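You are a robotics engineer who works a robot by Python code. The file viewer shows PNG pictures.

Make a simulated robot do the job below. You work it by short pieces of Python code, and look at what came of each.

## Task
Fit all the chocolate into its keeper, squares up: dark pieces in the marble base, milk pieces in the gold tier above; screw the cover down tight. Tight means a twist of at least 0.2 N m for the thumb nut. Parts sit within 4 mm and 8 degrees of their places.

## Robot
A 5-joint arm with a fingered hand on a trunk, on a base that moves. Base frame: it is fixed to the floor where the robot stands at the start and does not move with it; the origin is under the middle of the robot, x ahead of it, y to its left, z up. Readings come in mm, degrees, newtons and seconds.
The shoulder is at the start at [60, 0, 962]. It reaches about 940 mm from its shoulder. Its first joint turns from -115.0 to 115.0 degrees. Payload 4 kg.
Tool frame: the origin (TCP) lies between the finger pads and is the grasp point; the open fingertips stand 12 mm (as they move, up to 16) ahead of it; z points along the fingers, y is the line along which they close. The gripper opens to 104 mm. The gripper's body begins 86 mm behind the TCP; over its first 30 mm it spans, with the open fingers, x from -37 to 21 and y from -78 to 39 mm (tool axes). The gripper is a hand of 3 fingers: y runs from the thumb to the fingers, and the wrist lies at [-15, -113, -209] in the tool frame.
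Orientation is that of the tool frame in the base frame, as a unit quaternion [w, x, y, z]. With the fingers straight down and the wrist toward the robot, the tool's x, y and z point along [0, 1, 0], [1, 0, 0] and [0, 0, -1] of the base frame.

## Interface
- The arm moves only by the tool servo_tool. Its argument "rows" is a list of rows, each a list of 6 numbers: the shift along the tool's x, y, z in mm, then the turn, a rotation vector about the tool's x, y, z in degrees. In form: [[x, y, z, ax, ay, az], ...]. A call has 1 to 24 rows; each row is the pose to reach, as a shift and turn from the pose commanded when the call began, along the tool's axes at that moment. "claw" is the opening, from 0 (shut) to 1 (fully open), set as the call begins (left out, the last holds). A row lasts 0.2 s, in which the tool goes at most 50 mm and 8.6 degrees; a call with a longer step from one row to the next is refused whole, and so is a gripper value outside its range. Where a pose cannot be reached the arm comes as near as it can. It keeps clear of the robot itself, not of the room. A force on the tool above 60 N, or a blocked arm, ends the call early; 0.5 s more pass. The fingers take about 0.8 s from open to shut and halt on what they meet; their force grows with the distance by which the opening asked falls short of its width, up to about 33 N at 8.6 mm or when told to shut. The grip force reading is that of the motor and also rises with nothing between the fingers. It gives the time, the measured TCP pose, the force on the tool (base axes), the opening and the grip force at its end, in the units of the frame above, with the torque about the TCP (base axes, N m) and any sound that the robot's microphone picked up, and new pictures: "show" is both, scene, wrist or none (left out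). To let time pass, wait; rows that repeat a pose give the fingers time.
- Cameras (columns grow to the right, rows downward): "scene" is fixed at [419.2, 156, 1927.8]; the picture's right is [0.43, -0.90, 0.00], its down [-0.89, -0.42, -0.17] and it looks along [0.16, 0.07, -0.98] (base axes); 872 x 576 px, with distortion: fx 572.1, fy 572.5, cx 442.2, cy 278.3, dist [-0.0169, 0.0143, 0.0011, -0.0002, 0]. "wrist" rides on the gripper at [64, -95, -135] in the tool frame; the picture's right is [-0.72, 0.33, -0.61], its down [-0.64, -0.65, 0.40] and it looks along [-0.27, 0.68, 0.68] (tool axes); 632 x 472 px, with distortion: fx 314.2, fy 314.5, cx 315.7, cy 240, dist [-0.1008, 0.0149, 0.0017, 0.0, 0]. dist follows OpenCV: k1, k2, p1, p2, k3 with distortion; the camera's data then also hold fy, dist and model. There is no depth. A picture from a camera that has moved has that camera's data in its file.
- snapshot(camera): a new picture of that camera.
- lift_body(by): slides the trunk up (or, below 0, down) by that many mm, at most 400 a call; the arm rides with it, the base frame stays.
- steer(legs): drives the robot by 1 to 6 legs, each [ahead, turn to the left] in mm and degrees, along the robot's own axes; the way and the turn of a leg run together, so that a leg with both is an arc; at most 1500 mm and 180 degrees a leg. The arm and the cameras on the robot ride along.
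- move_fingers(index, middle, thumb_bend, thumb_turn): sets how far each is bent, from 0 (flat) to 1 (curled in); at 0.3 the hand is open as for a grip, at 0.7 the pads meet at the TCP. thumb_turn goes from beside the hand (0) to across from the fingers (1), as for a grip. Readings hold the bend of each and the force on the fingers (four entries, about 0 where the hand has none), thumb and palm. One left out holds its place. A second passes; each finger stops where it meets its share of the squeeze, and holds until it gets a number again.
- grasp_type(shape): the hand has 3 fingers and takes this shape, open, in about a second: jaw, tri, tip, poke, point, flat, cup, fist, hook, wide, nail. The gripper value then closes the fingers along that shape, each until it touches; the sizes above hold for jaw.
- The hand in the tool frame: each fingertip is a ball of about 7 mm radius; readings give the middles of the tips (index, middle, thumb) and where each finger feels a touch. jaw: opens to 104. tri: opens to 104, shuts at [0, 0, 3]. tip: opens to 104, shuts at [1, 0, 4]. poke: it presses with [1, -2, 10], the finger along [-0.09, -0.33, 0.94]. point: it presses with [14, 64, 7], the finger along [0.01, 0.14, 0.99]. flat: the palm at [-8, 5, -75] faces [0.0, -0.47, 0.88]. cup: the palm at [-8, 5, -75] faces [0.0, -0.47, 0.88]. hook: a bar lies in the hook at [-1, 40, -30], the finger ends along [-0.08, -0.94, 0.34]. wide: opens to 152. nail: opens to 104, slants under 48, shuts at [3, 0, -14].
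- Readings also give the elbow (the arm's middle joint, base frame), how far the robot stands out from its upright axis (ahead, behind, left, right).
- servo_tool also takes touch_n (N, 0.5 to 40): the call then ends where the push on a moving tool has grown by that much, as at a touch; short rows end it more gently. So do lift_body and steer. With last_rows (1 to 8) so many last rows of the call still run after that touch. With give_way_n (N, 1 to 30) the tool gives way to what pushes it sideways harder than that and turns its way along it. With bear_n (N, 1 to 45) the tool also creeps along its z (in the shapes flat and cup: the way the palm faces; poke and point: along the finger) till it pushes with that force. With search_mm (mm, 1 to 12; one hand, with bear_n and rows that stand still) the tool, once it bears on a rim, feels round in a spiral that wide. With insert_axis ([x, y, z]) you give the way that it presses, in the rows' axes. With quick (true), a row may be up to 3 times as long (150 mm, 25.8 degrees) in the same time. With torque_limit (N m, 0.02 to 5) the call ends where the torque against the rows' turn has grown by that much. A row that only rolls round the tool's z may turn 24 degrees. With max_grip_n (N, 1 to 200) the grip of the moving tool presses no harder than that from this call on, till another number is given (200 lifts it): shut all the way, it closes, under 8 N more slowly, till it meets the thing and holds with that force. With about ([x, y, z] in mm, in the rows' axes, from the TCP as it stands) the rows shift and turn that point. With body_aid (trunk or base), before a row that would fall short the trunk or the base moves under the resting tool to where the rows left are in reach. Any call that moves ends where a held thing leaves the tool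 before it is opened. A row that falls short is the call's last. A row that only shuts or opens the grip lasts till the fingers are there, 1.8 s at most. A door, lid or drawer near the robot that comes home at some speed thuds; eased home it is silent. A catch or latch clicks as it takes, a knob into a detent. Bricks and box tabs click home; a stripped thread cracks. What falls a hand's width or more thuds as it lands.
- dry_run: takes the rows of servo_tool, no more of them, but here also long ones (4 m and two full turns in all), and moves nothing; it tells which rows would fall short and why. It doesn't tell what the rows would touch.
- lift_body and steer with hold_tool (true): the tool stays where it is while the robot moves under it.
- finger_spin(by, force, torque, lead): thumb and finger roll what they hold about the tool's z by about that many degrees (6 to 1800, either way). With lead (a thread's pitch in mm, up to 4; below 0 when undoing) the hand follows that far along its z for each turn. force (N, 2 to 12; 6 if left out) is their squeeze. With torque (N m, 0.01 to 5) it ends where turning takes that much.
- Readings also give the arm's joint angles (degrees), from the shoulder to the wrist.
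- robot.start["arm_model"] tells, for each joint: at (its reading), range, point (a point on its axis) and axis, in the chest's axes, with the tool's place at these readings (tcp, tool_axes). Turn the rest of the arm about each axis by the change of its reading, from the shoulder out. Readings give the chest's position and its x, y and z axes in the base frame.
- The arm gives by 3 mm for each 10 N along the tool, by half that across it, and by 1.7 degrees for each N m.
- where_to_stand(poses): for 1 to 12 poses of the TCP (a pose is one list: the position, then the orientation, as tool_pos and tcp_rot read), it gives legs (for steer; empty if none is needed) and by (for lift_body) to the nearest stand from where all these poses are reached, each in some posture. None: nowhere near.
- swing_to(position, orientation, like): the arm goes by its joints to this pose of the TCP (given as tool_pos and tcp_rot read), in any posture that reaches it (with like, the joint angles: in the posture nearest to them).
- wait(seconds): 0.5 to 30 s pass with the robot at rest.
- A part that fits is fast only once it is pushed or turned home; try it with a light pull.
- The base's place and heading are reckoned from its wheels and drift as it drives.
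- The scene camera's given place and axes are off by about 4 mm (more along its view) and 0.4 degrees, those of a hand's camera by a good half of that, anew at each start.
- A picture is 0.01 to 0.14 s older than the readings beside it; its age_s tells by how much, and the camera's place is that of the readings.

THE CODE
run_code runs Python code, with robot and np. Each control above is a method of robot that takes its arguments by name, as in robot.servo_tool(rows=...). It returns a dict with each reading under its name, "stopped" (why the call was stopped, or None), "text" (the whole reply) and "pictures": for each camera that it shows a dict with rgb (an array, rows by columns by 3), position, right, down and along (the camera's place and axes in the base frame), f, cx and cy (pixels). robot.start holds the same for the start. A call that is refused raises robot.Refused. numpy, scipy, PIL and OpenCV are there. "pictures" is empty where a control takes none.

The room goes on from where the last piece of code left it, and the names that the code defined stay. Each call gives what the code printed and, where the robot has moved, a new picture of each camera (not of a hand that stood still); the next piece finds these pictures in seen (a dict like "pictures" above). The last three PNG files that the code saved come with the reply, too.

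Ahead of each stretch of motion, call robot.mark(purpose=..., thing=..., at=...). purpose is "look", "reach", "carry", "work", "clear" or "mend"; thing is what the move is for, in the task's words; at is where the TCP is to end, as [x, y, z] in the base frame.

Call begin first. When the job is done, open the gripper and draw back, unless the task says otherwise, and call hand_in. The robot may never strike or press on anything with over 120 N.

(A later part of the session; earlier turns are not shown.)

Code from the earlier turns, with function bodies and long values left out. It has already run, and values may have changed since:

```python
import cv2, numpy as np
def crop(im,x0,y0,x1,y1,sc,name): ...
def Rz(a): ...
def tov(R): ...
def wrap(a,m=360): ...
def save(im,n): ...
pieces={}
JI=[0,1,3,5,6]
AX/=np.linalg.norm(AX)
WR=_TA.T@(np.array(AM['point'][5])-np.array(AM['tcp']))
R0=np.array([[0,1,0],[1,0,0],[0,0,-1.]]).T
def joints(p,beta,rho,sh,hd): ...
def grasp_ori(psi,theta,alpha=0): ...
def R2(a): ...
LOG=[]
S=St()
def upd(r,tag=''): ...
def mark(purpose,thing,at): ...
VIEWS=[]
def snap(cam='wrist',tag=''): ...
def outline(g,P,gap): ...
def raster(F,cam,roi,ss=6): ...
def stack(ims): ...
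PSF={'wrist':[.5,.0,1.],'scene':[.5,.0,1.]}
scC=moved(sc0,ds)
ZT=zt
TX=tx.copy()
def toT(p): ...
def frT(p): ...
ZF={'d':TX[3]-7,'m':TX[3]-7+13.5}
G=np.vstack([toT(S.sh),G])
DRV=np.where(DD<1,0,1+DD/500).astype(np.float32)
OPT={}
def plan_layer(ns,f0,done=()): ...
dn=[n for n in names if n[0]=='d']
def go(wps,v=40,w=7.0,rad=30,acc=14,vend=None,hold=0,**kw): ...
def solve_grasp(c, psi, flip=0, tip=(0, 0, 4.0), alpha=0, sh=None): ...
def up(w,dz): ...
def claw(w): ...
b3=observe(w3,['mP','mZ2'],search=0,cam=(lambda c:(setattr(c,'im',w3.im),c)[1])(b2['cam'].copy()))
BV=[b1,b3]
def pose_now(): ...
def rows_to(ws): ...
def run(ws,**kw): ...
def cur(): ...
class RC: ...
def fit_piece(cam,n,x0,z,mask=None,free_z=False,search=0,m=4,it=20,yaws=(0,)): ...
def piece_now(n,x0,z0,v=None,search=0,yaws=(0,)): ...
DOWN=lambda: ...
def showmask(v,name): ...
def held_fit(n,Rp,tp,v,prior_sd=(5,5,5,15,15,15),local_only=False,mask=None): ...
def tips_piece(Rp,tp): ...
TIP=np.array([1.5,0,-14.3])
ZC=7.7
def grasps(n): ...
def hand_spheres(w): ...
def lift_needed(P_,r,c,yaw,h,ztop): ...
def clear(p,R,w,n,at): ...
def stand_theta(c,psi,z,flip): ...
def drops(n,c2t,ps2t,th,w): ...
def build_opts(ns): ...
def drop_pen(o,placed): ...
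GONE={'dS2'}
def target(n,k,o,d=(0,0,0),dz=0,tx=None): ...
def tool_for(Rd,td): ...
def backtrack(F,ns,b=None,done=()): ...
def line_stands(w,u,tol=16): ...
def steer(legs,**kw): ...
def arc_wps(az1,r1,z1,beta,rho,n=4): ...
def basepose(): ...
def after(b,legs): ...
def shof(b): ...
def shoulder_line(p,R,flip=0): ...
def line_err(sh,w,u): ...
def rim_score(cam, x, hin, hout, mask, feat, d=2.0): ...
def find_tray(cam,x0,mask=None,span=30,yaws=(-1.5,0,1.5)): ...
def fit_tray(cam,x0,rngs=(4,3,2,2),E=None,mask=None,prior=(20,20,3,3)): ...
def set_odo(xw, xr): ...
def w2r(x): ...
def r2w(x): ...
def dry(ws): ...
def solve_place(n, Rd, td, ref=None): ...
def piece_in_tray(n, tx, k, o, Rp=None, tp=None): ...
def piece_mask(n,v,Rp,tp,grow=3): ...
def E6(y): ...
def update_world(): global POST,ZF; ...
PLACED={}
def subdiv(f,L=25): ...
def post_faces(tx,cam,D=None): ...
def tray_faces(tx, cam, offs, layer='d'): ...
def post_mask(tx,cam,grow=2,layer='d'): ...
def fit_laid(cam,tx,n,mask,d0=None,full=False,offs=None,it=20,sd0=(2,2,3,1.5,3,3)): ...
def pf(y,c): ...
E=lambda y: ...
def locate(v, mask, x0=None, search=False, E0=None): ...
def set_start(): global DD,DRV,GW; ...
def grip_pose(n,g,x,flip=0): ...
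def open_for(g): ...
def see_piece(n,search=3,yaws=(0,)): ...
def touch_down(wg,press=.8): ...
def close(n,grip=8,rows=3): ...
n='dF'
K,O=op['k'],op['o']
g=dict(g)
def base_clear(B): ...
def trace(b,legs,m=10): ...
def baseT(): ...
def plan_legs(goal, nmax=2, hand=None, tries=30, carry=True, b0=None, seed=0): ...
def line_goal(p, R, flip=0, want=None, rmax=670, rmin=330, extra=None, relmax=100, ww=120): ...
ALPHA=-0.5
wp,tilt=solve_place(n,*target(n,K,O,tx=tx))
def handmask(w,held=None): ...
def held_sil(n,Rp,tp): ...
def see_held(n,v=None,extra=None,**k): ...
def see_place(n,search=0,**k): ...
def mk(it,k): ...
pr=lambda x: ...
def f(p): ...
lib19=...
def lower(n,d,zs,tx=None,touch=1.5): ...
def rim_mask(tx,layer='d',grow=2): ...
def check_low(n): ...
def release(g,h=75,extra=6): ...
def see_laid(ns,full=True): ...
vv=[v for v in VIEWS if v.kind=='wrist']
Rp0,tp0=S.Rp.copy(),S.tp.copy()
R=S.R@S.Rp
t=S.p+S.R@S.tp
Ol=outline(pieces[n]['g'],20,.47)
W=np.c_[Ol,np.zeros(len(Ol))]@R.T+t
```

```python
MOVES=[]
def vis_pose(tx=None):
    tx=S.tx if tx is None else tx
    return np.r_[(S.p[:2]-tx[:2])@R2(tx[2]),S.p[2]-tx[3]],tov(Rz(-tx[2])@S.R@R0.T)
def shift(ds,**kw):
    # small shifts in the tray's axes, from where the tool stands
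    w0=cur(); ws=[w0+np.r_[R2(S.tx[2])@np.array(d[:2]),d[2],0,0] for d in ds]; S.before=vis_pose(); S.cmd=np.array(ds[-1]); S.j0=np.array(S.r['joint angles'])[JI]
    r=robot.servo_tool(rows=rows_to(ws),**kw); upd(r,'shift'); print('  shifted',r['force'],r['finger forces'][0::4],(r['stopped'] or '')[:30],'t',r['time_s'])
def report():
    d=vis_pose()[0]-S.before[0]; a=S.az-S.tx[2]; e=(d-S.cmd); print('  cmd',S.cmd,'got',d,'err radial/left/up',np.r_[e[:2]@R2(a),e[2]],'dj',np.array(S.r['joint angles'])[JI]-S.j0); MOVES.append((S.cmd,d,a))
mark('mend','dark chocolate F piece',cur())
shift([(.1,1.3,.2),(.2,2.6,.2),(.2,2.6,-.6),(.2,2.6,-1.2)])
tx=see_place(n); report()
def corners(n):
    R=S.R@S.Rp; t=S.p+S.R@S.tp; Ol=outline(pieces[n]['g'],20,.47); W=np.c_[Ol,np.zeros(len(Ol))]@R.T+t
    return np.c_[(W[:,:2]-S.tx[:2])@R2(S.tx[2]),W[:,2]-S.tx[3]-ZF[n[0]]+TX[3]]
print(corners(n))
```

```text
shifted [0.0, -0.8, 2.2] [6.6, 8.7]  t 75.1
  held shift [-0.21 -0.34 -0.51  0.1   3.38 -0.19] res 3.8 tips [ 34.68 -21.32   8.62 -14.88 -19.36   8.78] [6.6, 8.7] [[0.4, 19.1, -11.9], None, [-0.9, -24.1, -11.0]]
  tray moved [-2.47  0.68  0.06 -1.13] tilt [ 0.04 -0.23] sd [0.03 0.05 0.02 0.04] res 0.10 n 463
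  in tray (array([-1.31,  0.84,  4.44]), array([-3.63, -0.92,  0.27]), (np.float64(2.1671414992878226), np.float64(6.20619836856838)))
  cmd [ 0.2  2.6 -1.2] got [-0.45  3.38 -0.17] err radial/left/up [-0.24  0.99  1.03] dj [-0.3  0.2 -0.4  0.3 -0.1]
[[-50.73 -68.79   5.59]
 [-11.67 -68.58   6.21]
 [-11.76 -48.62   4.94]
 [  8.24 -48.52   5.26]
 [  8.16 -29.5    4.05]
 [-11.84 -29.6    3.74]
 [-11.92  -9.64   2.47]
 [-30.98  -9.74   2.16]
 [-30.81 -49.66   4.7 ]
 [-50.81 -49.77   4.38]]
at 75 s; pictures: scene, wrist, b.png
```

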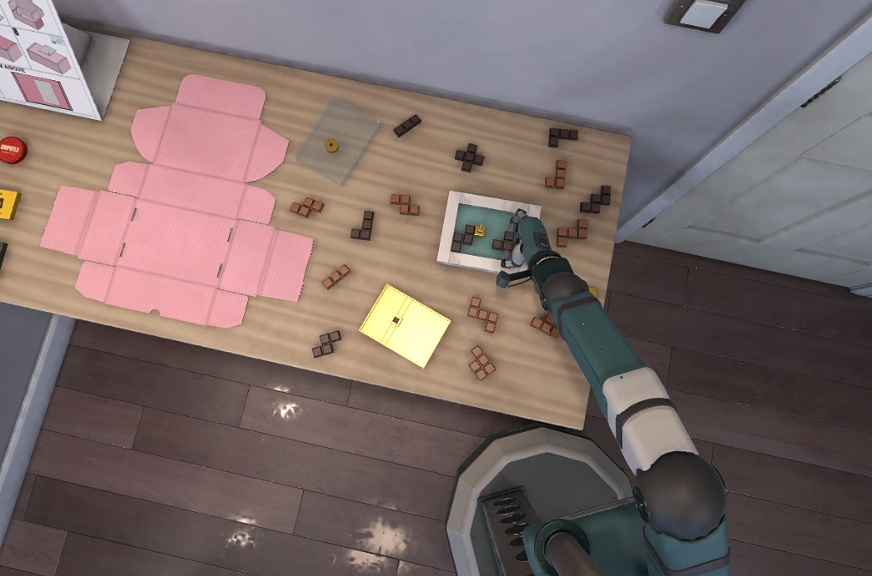

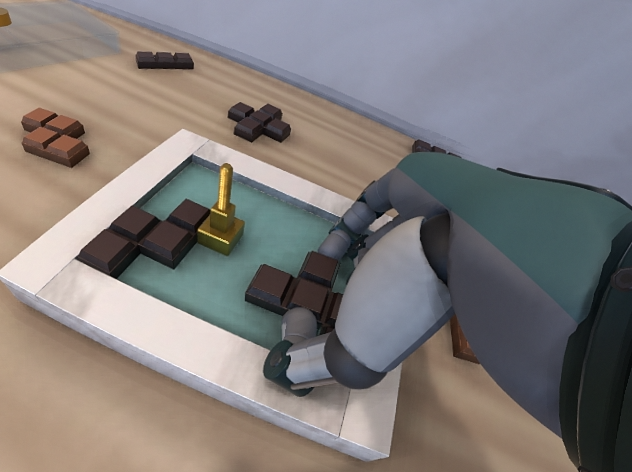

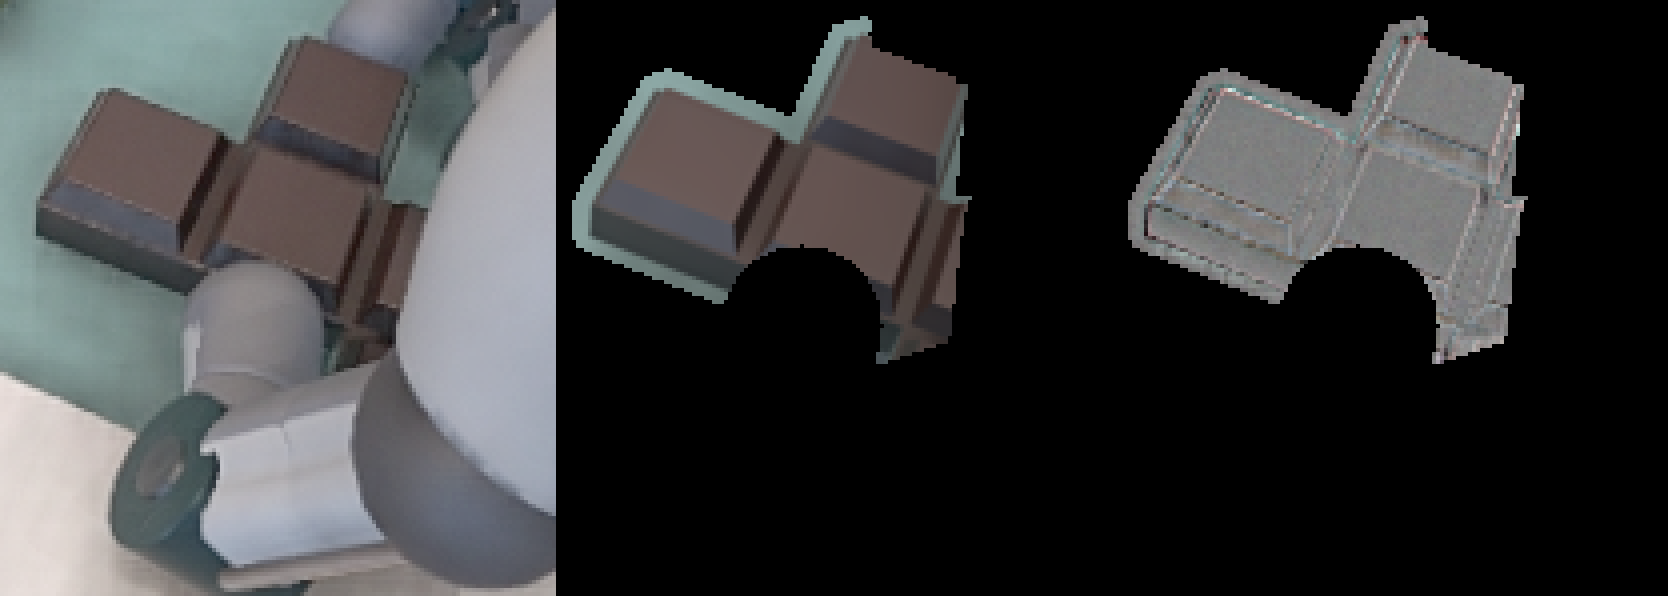

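```python
mark('carry','dark chocolate F piece',cur())
shift([(.2,-.7,.5),(.3,-1.5,.5)])
tx=see_place(n,local_only=True); report(); print(corners(n)[:2])
```

```text
shifted [0.0, -0.2, 1.0] [6.3, 7.4]  t 75.9
  held shift [0.01 0.26 0.35 0.   0.49 0.41] res 3.7 tips [ 34.43 -21.33   9.   -15.15 -19.68   9.  ] [6.3, 7.4] [[-0.1, 19.3, -12.4], None, [0.3, -21.7, -11.3]]
  tray moved [ 1.63  0.23 -0.01 -0.01] tilt [ 0.01 -0.19] sd [0.02 0.05 0.02 0.04] res 0.10 n 462
  in tray (array([-0.95, -0.07,  4.06]), array([-3.21, -0.65, -0.15]), (np.float64(2.075502536862359), np.float64(5.595703920315145)))
  cmd [ 0.3 -1.5  0.5] got [ 0.14 -1.22 -0.09] err radial/left/up [-0.02  0.32 -0.59] dj [ 0.1  0.   0.1  0.  -0.1]
[[-50.55 -69.49   5.15]
 [-11.49 -69.58   5.6 ]]
at 76 s; pictures: scene, wrist, b.png
```

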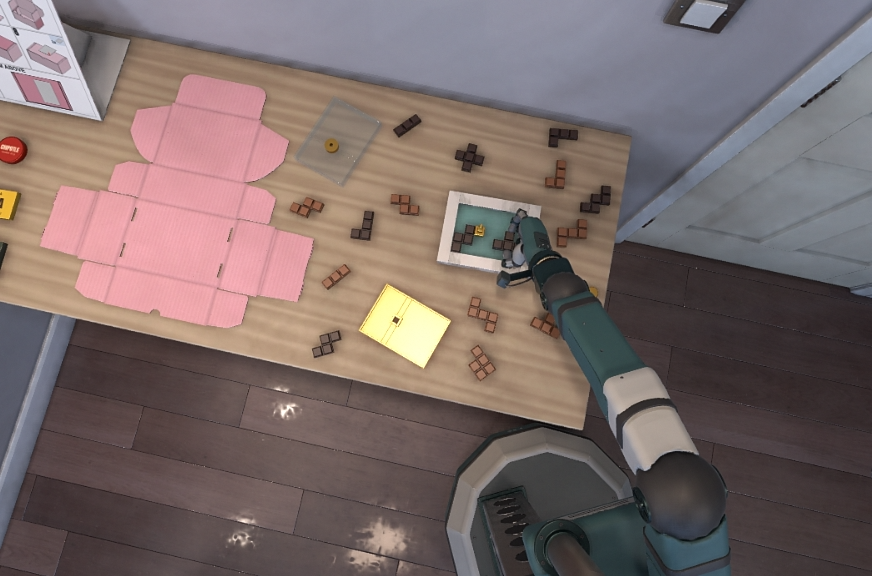

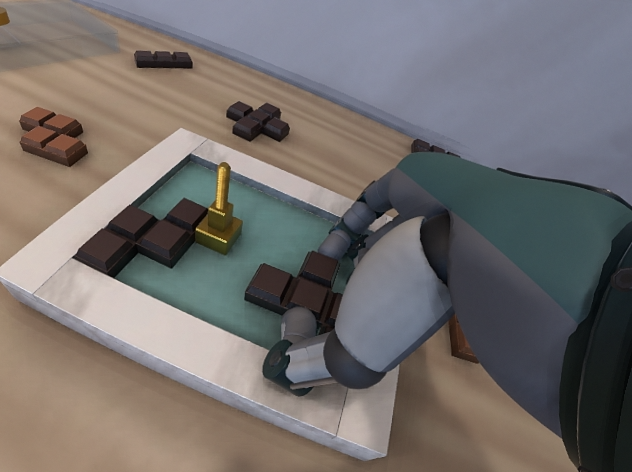

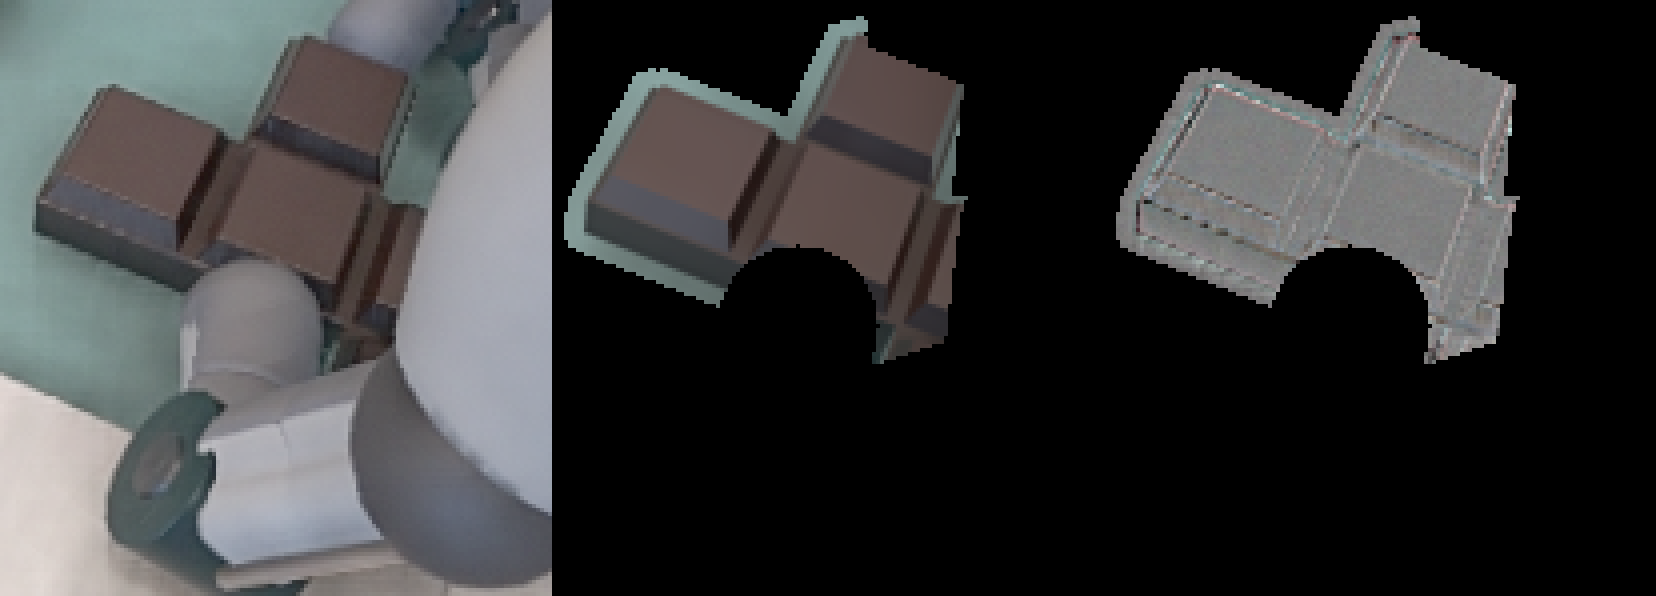

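```python
mark('clear','dark chocolate F piece',up(cur(),75))
release(g); PLACED[n]=(K,O,np.array([-.9,0,0])); GONE.add(n)
see_laid(['dF','dS2'])
```

```text
t 78.3 p [723.0, 156.7, 892.9] az 41.9 b 43.8 rho 36.1 oop 0.06 F [-0.2, 0.0, 0.0] w 43.8 ff 0.1 stop None base [176.0, -295.2, -48.9] ch [176.2, -298.6, 1041.5]
  tray moved [-0.2  -0.68  0.02 -0.2 ] tilt [ 0.02 -0.14] sd [0.03 0.04 0.02 0.06] res 0.07 n 388
  dF flat [-0.33  0.63 -0.19] 4.45 free [-1.25  0.34 -0.19  2.61 -1.1   0.73] 4.21 sd [0.02 0.01 0.05]
  dS2 flat [-0.16  0.   -0.9 ] 4.14 free [-0.87 -0.71 -0.94  1.82 -0.19 -0.02] 3.99 sd [0.01 0.01 0.02]
at 78 s; pictures: scene, wrist, b.png, a.png
```

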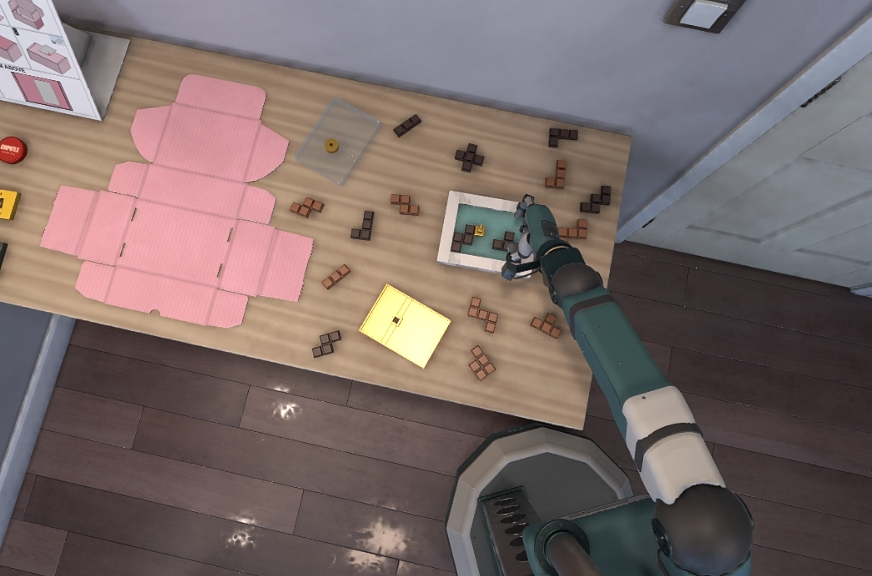

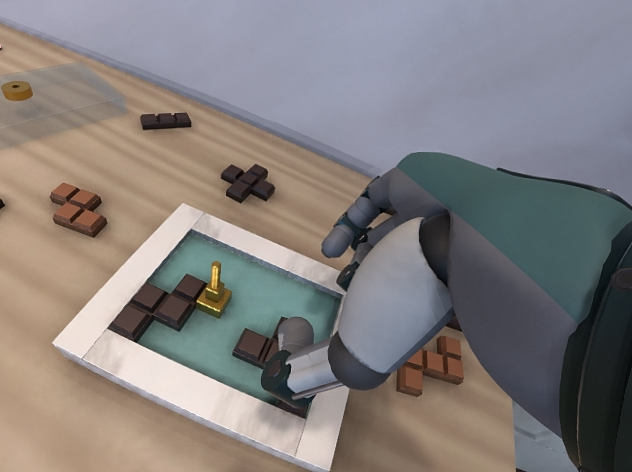

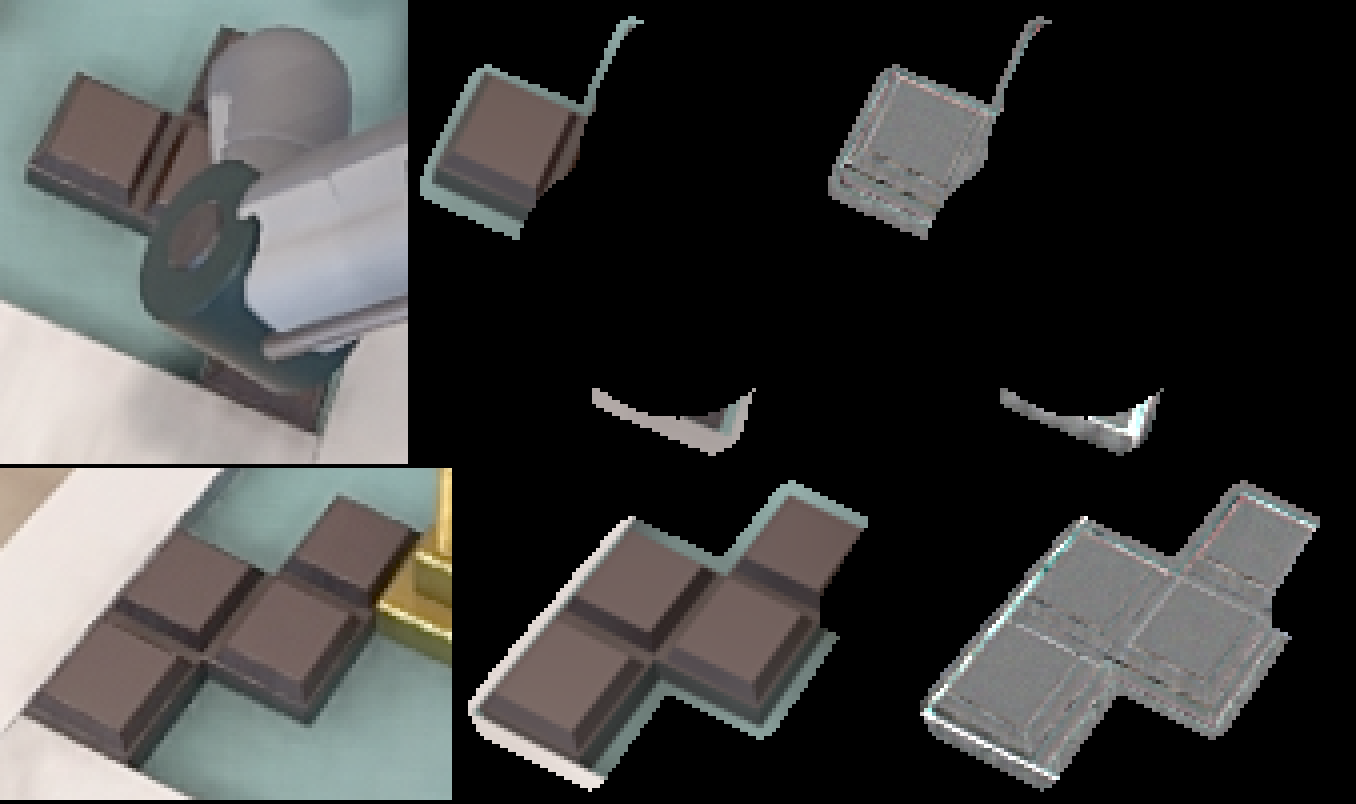

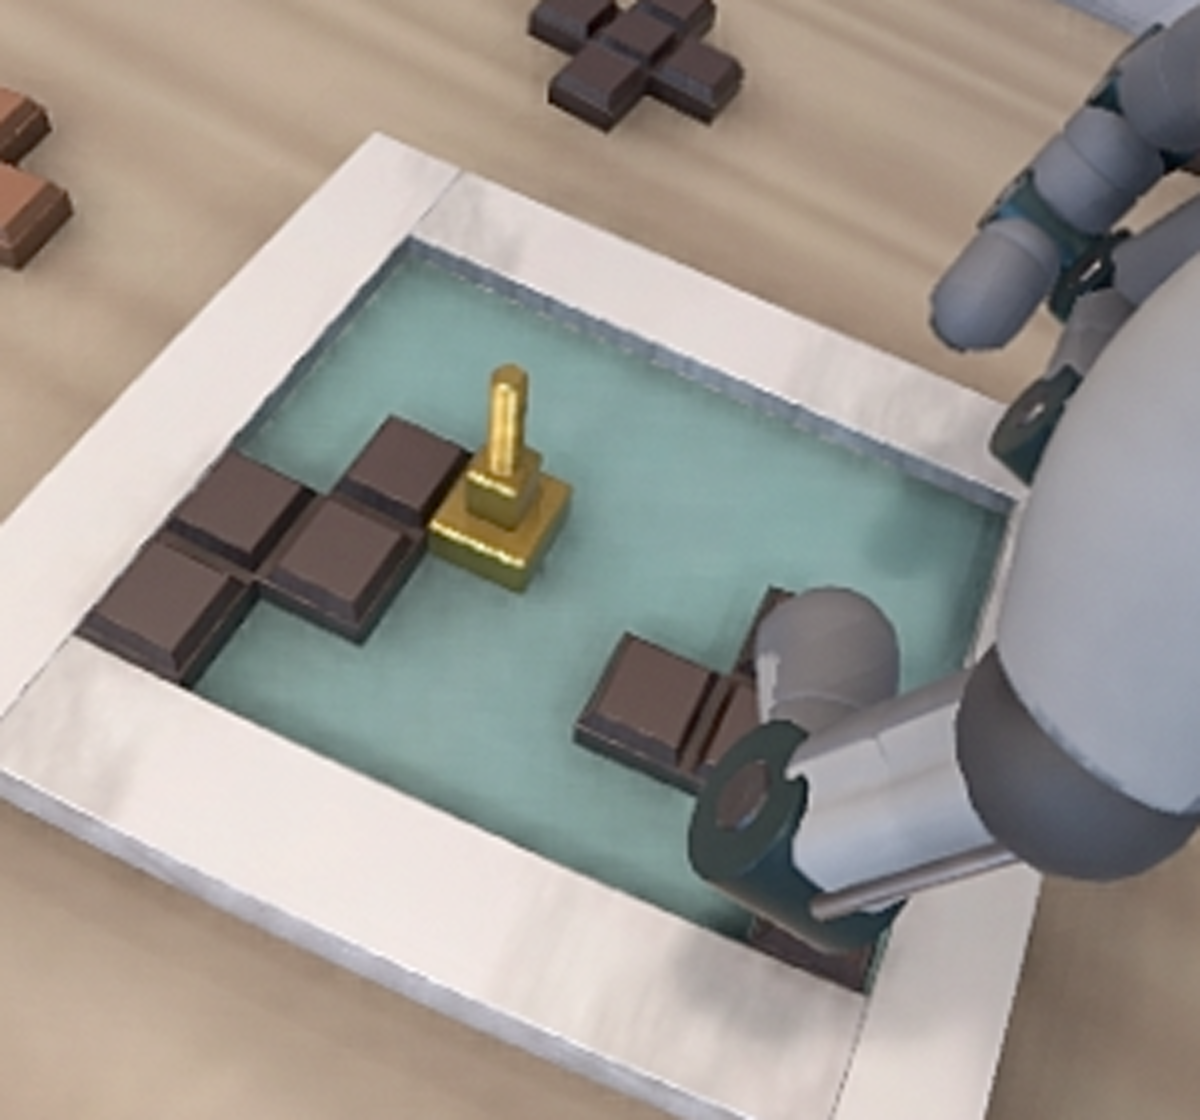

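```python
rest=[m for m in dn if m not in GONE]
f0=set_start(); build_opts(rest); Fd=plan_layer(rest,f0,list(GONE)); pd_=backtrack(Fd,rest,None,list(GONE))
for m in rest:
    for oi,o in enumerate(OPT[m]):
        c=(o['C']+DRV[0][:,None]); a,b=np.unravel_index(c.argmin(),c.shape); print(m,oi,'%.1f'%c.min(),o['g']['kind'],'ps2 %.0f'%o['ps2'],o['c2t'],o['f1'],o['f2'],'th %.0f'%o['t1'][a],G[a],G[b],'r %.0f %.0f'%(o['r1'][a],o['r2'][b]),{k:round(float(v),1) for k,v in o['dr'].items() if v>0})
```

```text
dI 3 [(2.8, 0, 19, 0, 0, 0), (3.5, 0, 19, 10, 0, 0), (3.6, 0, 19, 10, 0, 0)]
dX 4 [(0.1, 45, 32, 0, 0, 0), (4.2, -135, 32, 0, 0, 1), (4.3, 45, 32, 0, 0, 0), (6.8, -135, 32, 0, 0, 1)]
dL1 1 [(6.1, 0, 19, 14, 0, 0)]
dW 2 [(1.9, 69, 21, 7, 0, 0), (2.0, 90, 39, 3, 0, 0)]
dL2 1 [(5.2, 0, 19, 14, 1, 0)]
dS1 3 [(0.7, 69, 21, 0, 0, 0), (3.4, 90, 39, 9, 0, 0), (4.6, -90, 39, 9, 0, 1)]
cost 30.588541
from [ 123.4  -376.45]
dS1 opt 1 corner ps2 69 c2 [30. 20.] w 22 off 0 flip 0 0 th 2 pick [ 630. -490.] r 682 place [ 630. -490.] r 439 clear 9.4 drop 0.0
dI opt 1 face ps2 0 c2 [-40. -20.] w 19 off 0 flip 0 0 th 13 pick [ 630. -490.] r 665 place [  90. -250.] r 537 clear 16.0 drop 11.6
dW opt 1 corner ps2 69 c2 [-30.  20.] w 22 off 7 flip 0 0 th -5 pick [ 690. -640.] r 379 place [ 480. -520.] r 495 clear 5.6 drop 11.6
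dX opt 0 corner ps2 45 c2 [ 20. -20.] w 33 off 0 flip 0 0 th 9 pick [ 480. -520.] r 624 place [ 480. -520.] r 476 clear 16.3 drop 11.6
dL1 opt 0 face ps2 0 c2 [ 40. -41.] w 19 off 14 flip 0 0 th -29 pick [ 690. -640.] r 496 place [150. 380.] r 610 clear 14.8 drop 11.6
dL2 opt 0 face ps2 0 c2 [40. 41.] w 19 off 14 flip 1 0 th -11 pick [150. 380.] r 667 place [ 60. 230.] r 625 clear 2.2 drop 11.6
dI 0 5.9 face ps2 0 [-40. -10.] 0 0 th 17 [ 690. -490.] [  60. -310.] r 641 589 {'rim': 6.9, 'dF': 11.2, 'dX': 7.4, 'dW': 11.2}
dI 1 5.0 face ps2 0 [-40. -20.] 0 0 th 16 [ 690. -490.] [  60. -310.] r 638 585 {'rim': 6.9, 'dF': 11.6, 'dX': 8.0}
dI 2 5.8 face ps2 0 [-40. -30.] 0 0 th 15 [ 690. -490.] [  60. -310.] r 637 582 {'rim': 6.9, 'dF': 11.2, 'dX': 7.7}
dX 0 1.8 corner ps2 45 [ 20. -20.] 0 0 th 8 [ 450. -520.] [ 450. -520.] r 643 493 {'rim': 3.0, 'dF': 11.6, 'dL1': 8.2, 'dS1': 11.6}
dX 1 6.7 corner ps2 45 [ 20. -20.] 0 0 th 25 [150. 320.] [ 630. -610.] r 638 486 {'rim': 3.0, 'dF': 11.6, 'dL1': 8.2, 'dS1': 11.6}
dX 2 6.5 corner ps2 -135 [ 20. -20.] 0 1 th 22 [ 690. -520.] [ 600. -490.] r 508 661 {'rim': 3.8, 'dF': 11.6, 'dL1': 7.3, 'dS1': 11.6}
dX 3 9.3 corner ps2 -135 [ 20. -20.] 0 1 th 23 [150. 350.] [ 600. -490.] r 651 661 {'rim': 3.8, 'dF': 11.6, 'dL1': 7.3, 'dS1': 11.6}
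dL1 0 8.4 face ps2 0 [ 40. -41.] 0 0 th -25 [ 690. -760.] [150. 290.] r 612 576 {'rim': 6.9, 'dF': 9.4, 'dX': 11.6}
dW 0 4.4 face ps2 90 [-21.  10.] 0 0 th -19 [ 690. -760.] [ 480. -640.] r 477 593 {'dF': 11.6, 'dS2': 11.6}
dW 1 4.2 corner ps2 69 [-30.  20.] 0 0 th -7 [ 660. -670.] [ 450. -550.] r 417 535 {'rim': 2.3, 'dI': 11.6, 'dS2': 11.6}
dL2 0 7.7 face ps2 0 [40. 41.] 1 0 th -11 [150. 380.] [ 60. 230.] r 667 625 {'rim': 6.9, 'dS1': 11.6, 'dS2': 9.4}
dS1 0 5.5 face ps2 90 [21. 30.] 0 0 th -14 [ 600. -490.] [ 600. -520.] r 680 477 {'rim': 3.9, 'dX': 11.6, 'dL2': 11.6}
dS1 1 2.9 corner ps2 69 [30. 20.] 0 0 th 2 [ 630. -490.] [ 630. -490.] r 682 439 {'dX': 11.6, 'dL2': 11.6}
dS1 2 6.6 face ps2 -90 [39. 10.] 0 1 th -14 [ 600. -490.] [ 630. -490.] r 680 666 {'dX': 11.6, 'dL1': 8.0, 'dL2': 11.6}
at 78 s; pictures: none, as the robot has not moved
```

```python
print([np.linalg.norm(scC.hit((np.array(u)+.5)/5-.5+[320,420],z)[:2]) for u in [(545,58),(785,122),(972,328),(1038,585)] for z in (60,150)])
print('leg',[toT(BV[0]['cam'].hit(np.array(u)/6+[130,150],0)) for u in [(215,1078),(290,1103),(240,1005)]],[toT(b3['cam'].hit(np.array(u)/2.,0)) for u in [(53,718),(80,692),(70,738)]])
exec(open('lib17.py').read().replace("((150,205),(150,-205),(-130,230),(-130,-230),(-230,90),(-230,-90),(0,235),(0,-235))","((145,200),(145,-200),(-120,215),(-120,-215),(-230,90),(-230,-90),(-55,225),(-55,-225))"))
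def theta_at(sh,c,psi,flip=0):
    try: w,th=solve_grasp(c,psi,flip,tip=TIP,alpha=ALPHA,sh=np.r_[frT(sh),0])
    except ValueError: return 60.,900.,0.
    R=grasp_ori(psi,th,ALPHA); wr=toT((w[:3]+R@WR)[:2])-sh
    return th,np.linalg.norm(wr),np.degrees(np.arctan2(wr[1],wr[0]))
def pick_ref(n,op):
    x=pieces[n]['x']; return np.r_[x[:2]+R2(x[2])@op['g']['c'],ZT+ZC],x[2]+op['g']['dir'],op['f1']
def place_ref(n,op): return np.r_[TX[:2]+R2(TX[2])@op['c2t'],ZF[n[0]]+ZC],TX[2]+op['ps2'],op['f2']
class Field:
    # tilt, reach and bearing over shoulder places, for quick planning
    def __init__(s,c,psi,flip):
        s.th=np.arange(-50,50.1,1); Rs=[grasp_ori(psi,t,ALPHA) for t in s.th]; s.w=toT(np.array([c+R@(WR-TIP) for R in Rs])); a=toT(np.array([R@AX for R in Rs]))*(-1 if flip else 1); s.az=np.arctan2(a[:,1],a[:,0])
    def __call__(s,sh):
        d=s.w-sh; b=np.arctan2(d[:,1],d[:,0]); e=wrap(np.degrees(s.az-b)); k=np.argmin(abs(e)); k=int(np.clip(k,1,len(e)-2)); f=k-e[k]/((e[k+1]-e[k-1])/2); f=np.clip(f,-20,len(e)+20)
        return s.th[0]+f,np.interp(f,np.arange(len(e)),np.linalg.norm(d,axis=1)),np.degrees(b[k])
def reach_res(F,b,rmax=672,rmin=325,relmax=100,thmax=33):
    th,r,az=F(shof(b)); rel=wrap(az-b[2]); return [max(r-rmax,0)/4,max(rmin-r,0)/4,max(rel-relmax,0)/1.5,max(-100-rel,0)/1.5,max(abs(th)-thmax,0)/1.]
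n='dS1'; op=OPT[n][1]; Fa=Field(*pick_ref(n,op)); Fb=Field(*place_ref(n,op)); Fc=Field(*pick_ref('dI',OPT['dI'][1]))
def goal(b): return np.r_[(Fa(shof(b))[0]-Fb(shof(b))[0])*1.5,reach_res(Fa,b,rmax=668),reach_res(Fb,b),reach_res(Fc,b,rmax=668)]
L=plan_legs(goal,3,carry=False,tries=14); b=trace(baseT(),L)[-1]; print(Fa(shof(b)),Fb(shof(b)),Fc(shof(b)))
```

```text
[np.float64(285.59446668946396), np.float64(293.3813849429075), np.float64(289.05417483716616), np.float64(294.6425099800769), np.float64(293.24320055064567), np.float64(290.4176379630415), np.float64(305.5030000655642), np.float64(291.4253241306247)]
leg [array([ 437.49, -160.79]), array([ 436.96, -203.28]), array([ 478.05, -158.75])] [array([ 438.9 , -158.64]), array([ 475.73, -156.73]), array([ 434.89, -188.47])]
  cost 4.7 [[618.0, 90.0]] end [ 624.82 -498.06   26.5 ] sh [ 678.52 -471.29] goal [1.25 0.86 0.   0.   0.   0.   0.   0.   0.   0.   0.   0.   0.   0.   0.   0.  ] clear -1
  cost 3.1 [[603.0, 80.0], [86.0, 28.0]] end [ 679.49 -499.07   44.79] sh [ 722.07 -456.8 ] goal [0.06 0.03 0.   0.   0.   0.   0.   0.   0.   0.   0.   0.   0.   0.   0.   0.  ] clear -0
  cost 3.5 [[158.0, 33.0], [361.0, 24.0], [148.0, 51.0]] end [ 679.59 -499.06   44.81] sh [ 722.15 -456.77] goal [0.06 0.03 0.   0.   0.   0.   0.   0.   0.   0.   0.   0.   0.   0.   0.   0.  ] clear -0
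(np.float64(7.735503941709695), np.float64(668.1155573435382), np.float64(107.32249968938326)) (np.float64(7.696540545421804), np.float64(382.27550478437615), np.float64(81.3777932448138)) (np.float64(17.453907478636935), np.float64(592.3669518253771), np.float64(70.37527759963895))
at 78 s; pictures: none, as the robot has not moved
```

```python
LEG=np.array([[437,-158],[437,-203],[479,-203],[479,-158.]])
exec(open('lib17.py').read().replace("((150,205),(150,-205),(-130,230),(-130,-230),(-230,90),(-230,-90),(0,235),(0,-235))","((145,200),(145,-200),(-120,215),(-120,-215),(-230,90),(-230,-90),(-55,225),(-55,-225))").replace("-1)-315,1030-T[...,0]-335","-1)-330,1030-T[...,0]-340").replace("m=10","m=14"))
L=plan_legs(goal,2,carry=False,tries=14); b=trace(baseT(),L)[-1]; print(Fa(shof(b)),Fb(shof(b)),Fc(shof(b)))
assert base_clear(trace(baseT(),L,40)).min()>-3
x=pieces[n]['x']; mark('reach','second dark chocolate S piece',np.r_[w2r(x[:2]+R2(x[2])@op['g']['c']),ZT-6])
steer(L); v=snap()
```

```text
cost 4.7 [[619.0, 90.0]] end [ 625.37 -498.07   26.53] sh [ 679.05 -471.27] goal [1.23 0.88 0.   0.   0.   0.   0.   0.   0.   0.   0.   0.   0.   0.   0.   0.  ] clear -1
  cost 3.1 [[584.0, 77.0], [107.0, 31.0]] end [ 679.44 -499.08   44.78] sh [ 722.03 -456.82] goal [0.06 0.03 0.   0.   0.   0.   0.   0.   0.   0.   0.   0.   0.   0.   0.   0.  ] clear -0
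(np.float64(7.733060514359586), np.float64(668.1211533735802), np.float64(107.31873993423642)) (np.float64(7.6933171437790975), np.float64(382.30025594857045), np.float64(81.37216160244378)) (np.float64(17.45163563632832), np.float64(592.3993631097179), np.float64(70.37213882627805))
t 83.6 p [199.3, 54.6, 893.3] az 150.0 b 43.7 rho 36.0 oop -0.01 F [-0.2, 0.1, -0.8] w 43.8 ff 0.1 stop None base [799.1, -324.6, 58.8] ch [800.9, -323.4, 1042.2]
at 84 s; pictures: scene, wrist
```

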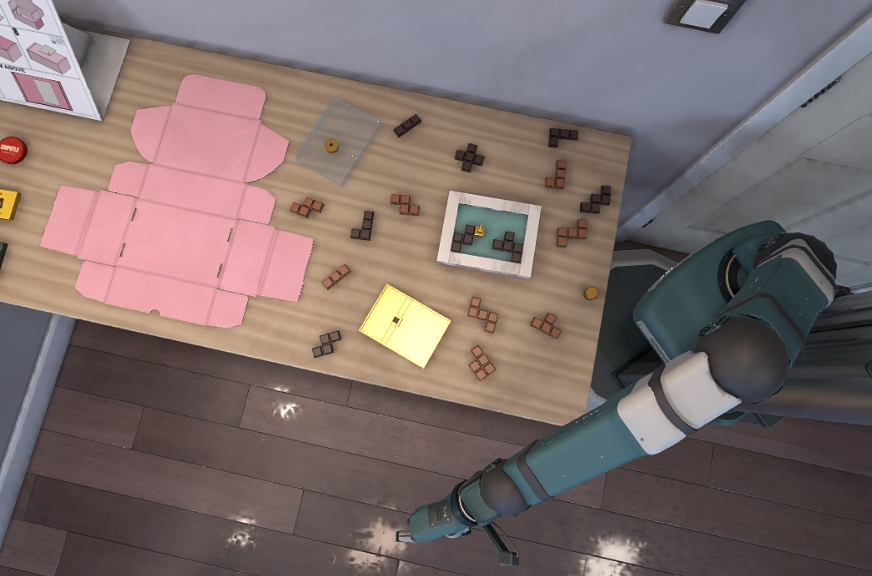

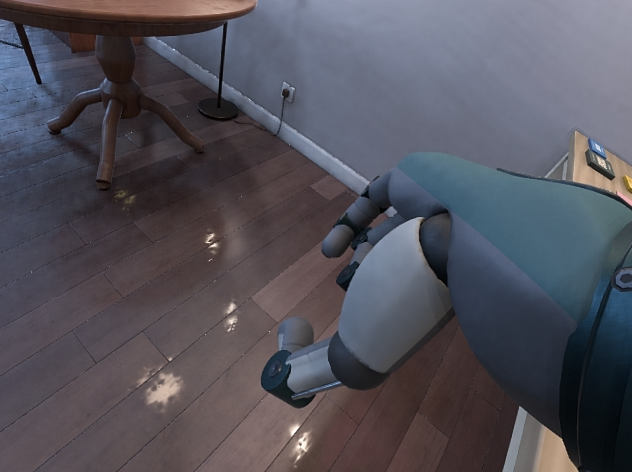

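```python
g=op['g']; K,O=op['k'],op['o']; print(g,K,O)
wg,th=grip_pose(n,g,w2r(np.r_[pieces[n]['x'],ZT])); print(wg,th,joints(wg[:3],wg[3],wg[4],S.sh,S.hd))
mark('reach','second dark chocolate S piece',wg)
d=wg[:2]-S.sh[:2]; mid=arc_wps(np.degrees(np.arctan2(d[1],d[0])),np.linalg.norm(d),wg[2]+50,wg[3],wg[4],2)[0]; mid[2]=885
go([mid,up(wg,42)],v=46,w=8,rad=150,claw=claw(g['w']+12))
def refind(n,search=30):
    v=snap(); x0=w2r(np.r_[pieces[n]['x'],ZT]); x,c=piece_now(n,x0,x0[3],v,search); x,c=piece_now(n,x,x0[3],v,3); print('  found',n,x-x0,'res %.1f'%c); save(S.T.pic(S.fx,4),'b.png')
    set_odo(np.r_[pieces[n]['x'],ZT],x); S.x=x; print('  base',baseT()); return x
x=refind(n)
```

```text
{'c': array([-10.,  20.]), 'dir': np.float64(69.44395478041653), 'w': np.float64(21.67601498127012), 'off': np.float64(0.0), 'kind': 'corner'} 0 [2 0]
[384.93 384.98 791.88  38.35  14.01] 8.638557213490902 [-63.61  72.27  42.48  26.9   14.01]
t 86.4 p [384.3, 385.1, 832.9] az 122.6 b 38.3 rho 13.7 oop 0.12 F [-0.1, -0.2, 0.0] w 34.0 ff 0.0 stop None base [799.1, -324.7, 58.8] ch [800.9, -323.2, 1042.2]
  found dS1 [20.16  2.75 -1.03  2.24] res 3.4
  base [ 690.12 -492.3    45.96]
at 86 s; pictures: scene, wrist, b.png
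```

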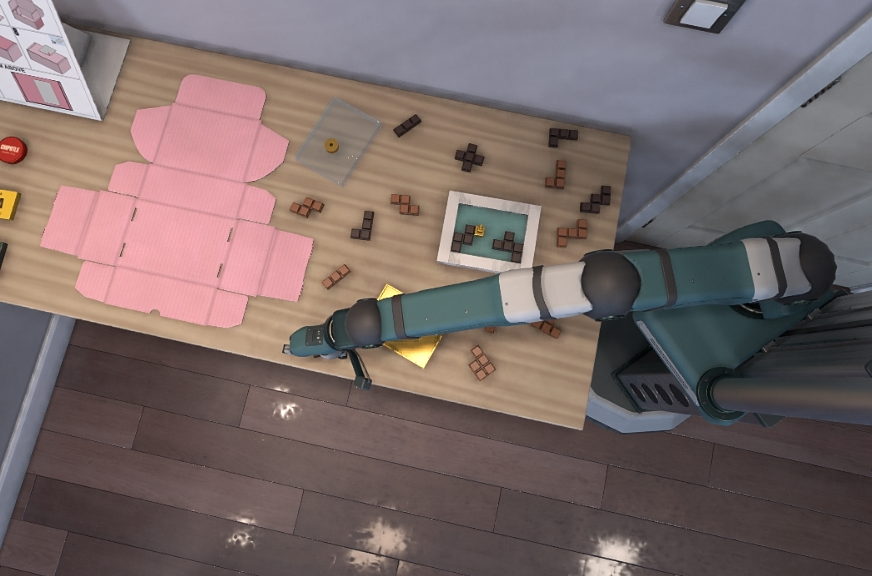

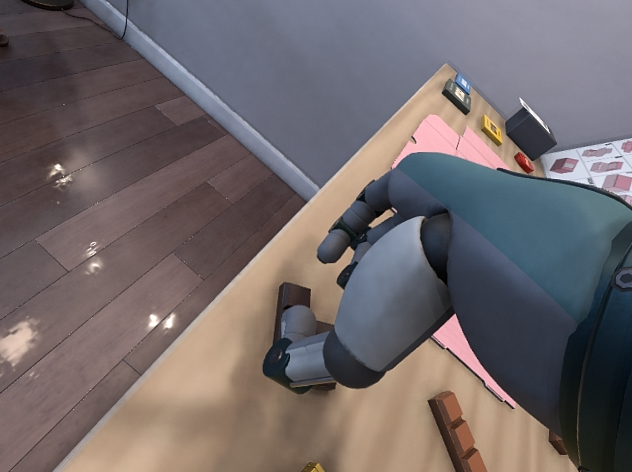

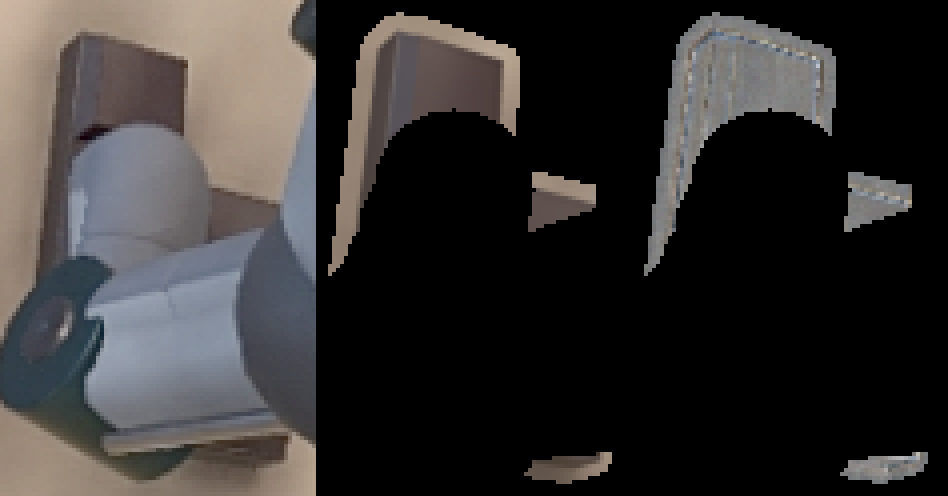

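```python
def open_for(g): return claw(46 if g['kind']=='corner' else min(g['w']+12,47))
wg,th=grip_pose(n,g,x); mark('reach','second dark chocolate S piece',wg)
go([up(wg,15)],v=20,acc=8,claw=open_for(g))
x=see_piece(n); set_odo(np.r_[pieces[n]['x'],ZT],x)
wg,th=grip_pose(n,g,x); print(th,wg-cur())
```

```text
t 87.6 p [407.3, 388.7, 808.9] az 121.0 b 38.2 rho 13.8 oop 0.08 F [0.1, -0.3, 0.3] w 45.7 ff 0.0 stop None base [799.1, -324.7, 58.8] ch [800.9, -323.1, 1042.2]
  seen dS1 [ 1.4   0.44  0.18 -0.71] res 4.0 tips [  2.51  48.28  22.94 -19.49  -9.79  23.22]
8.173011850334035 [ -0.57  -0.16 -15.49   0.08  -0.55]
at 88 s; pictures: scene, wrist, b.png
```

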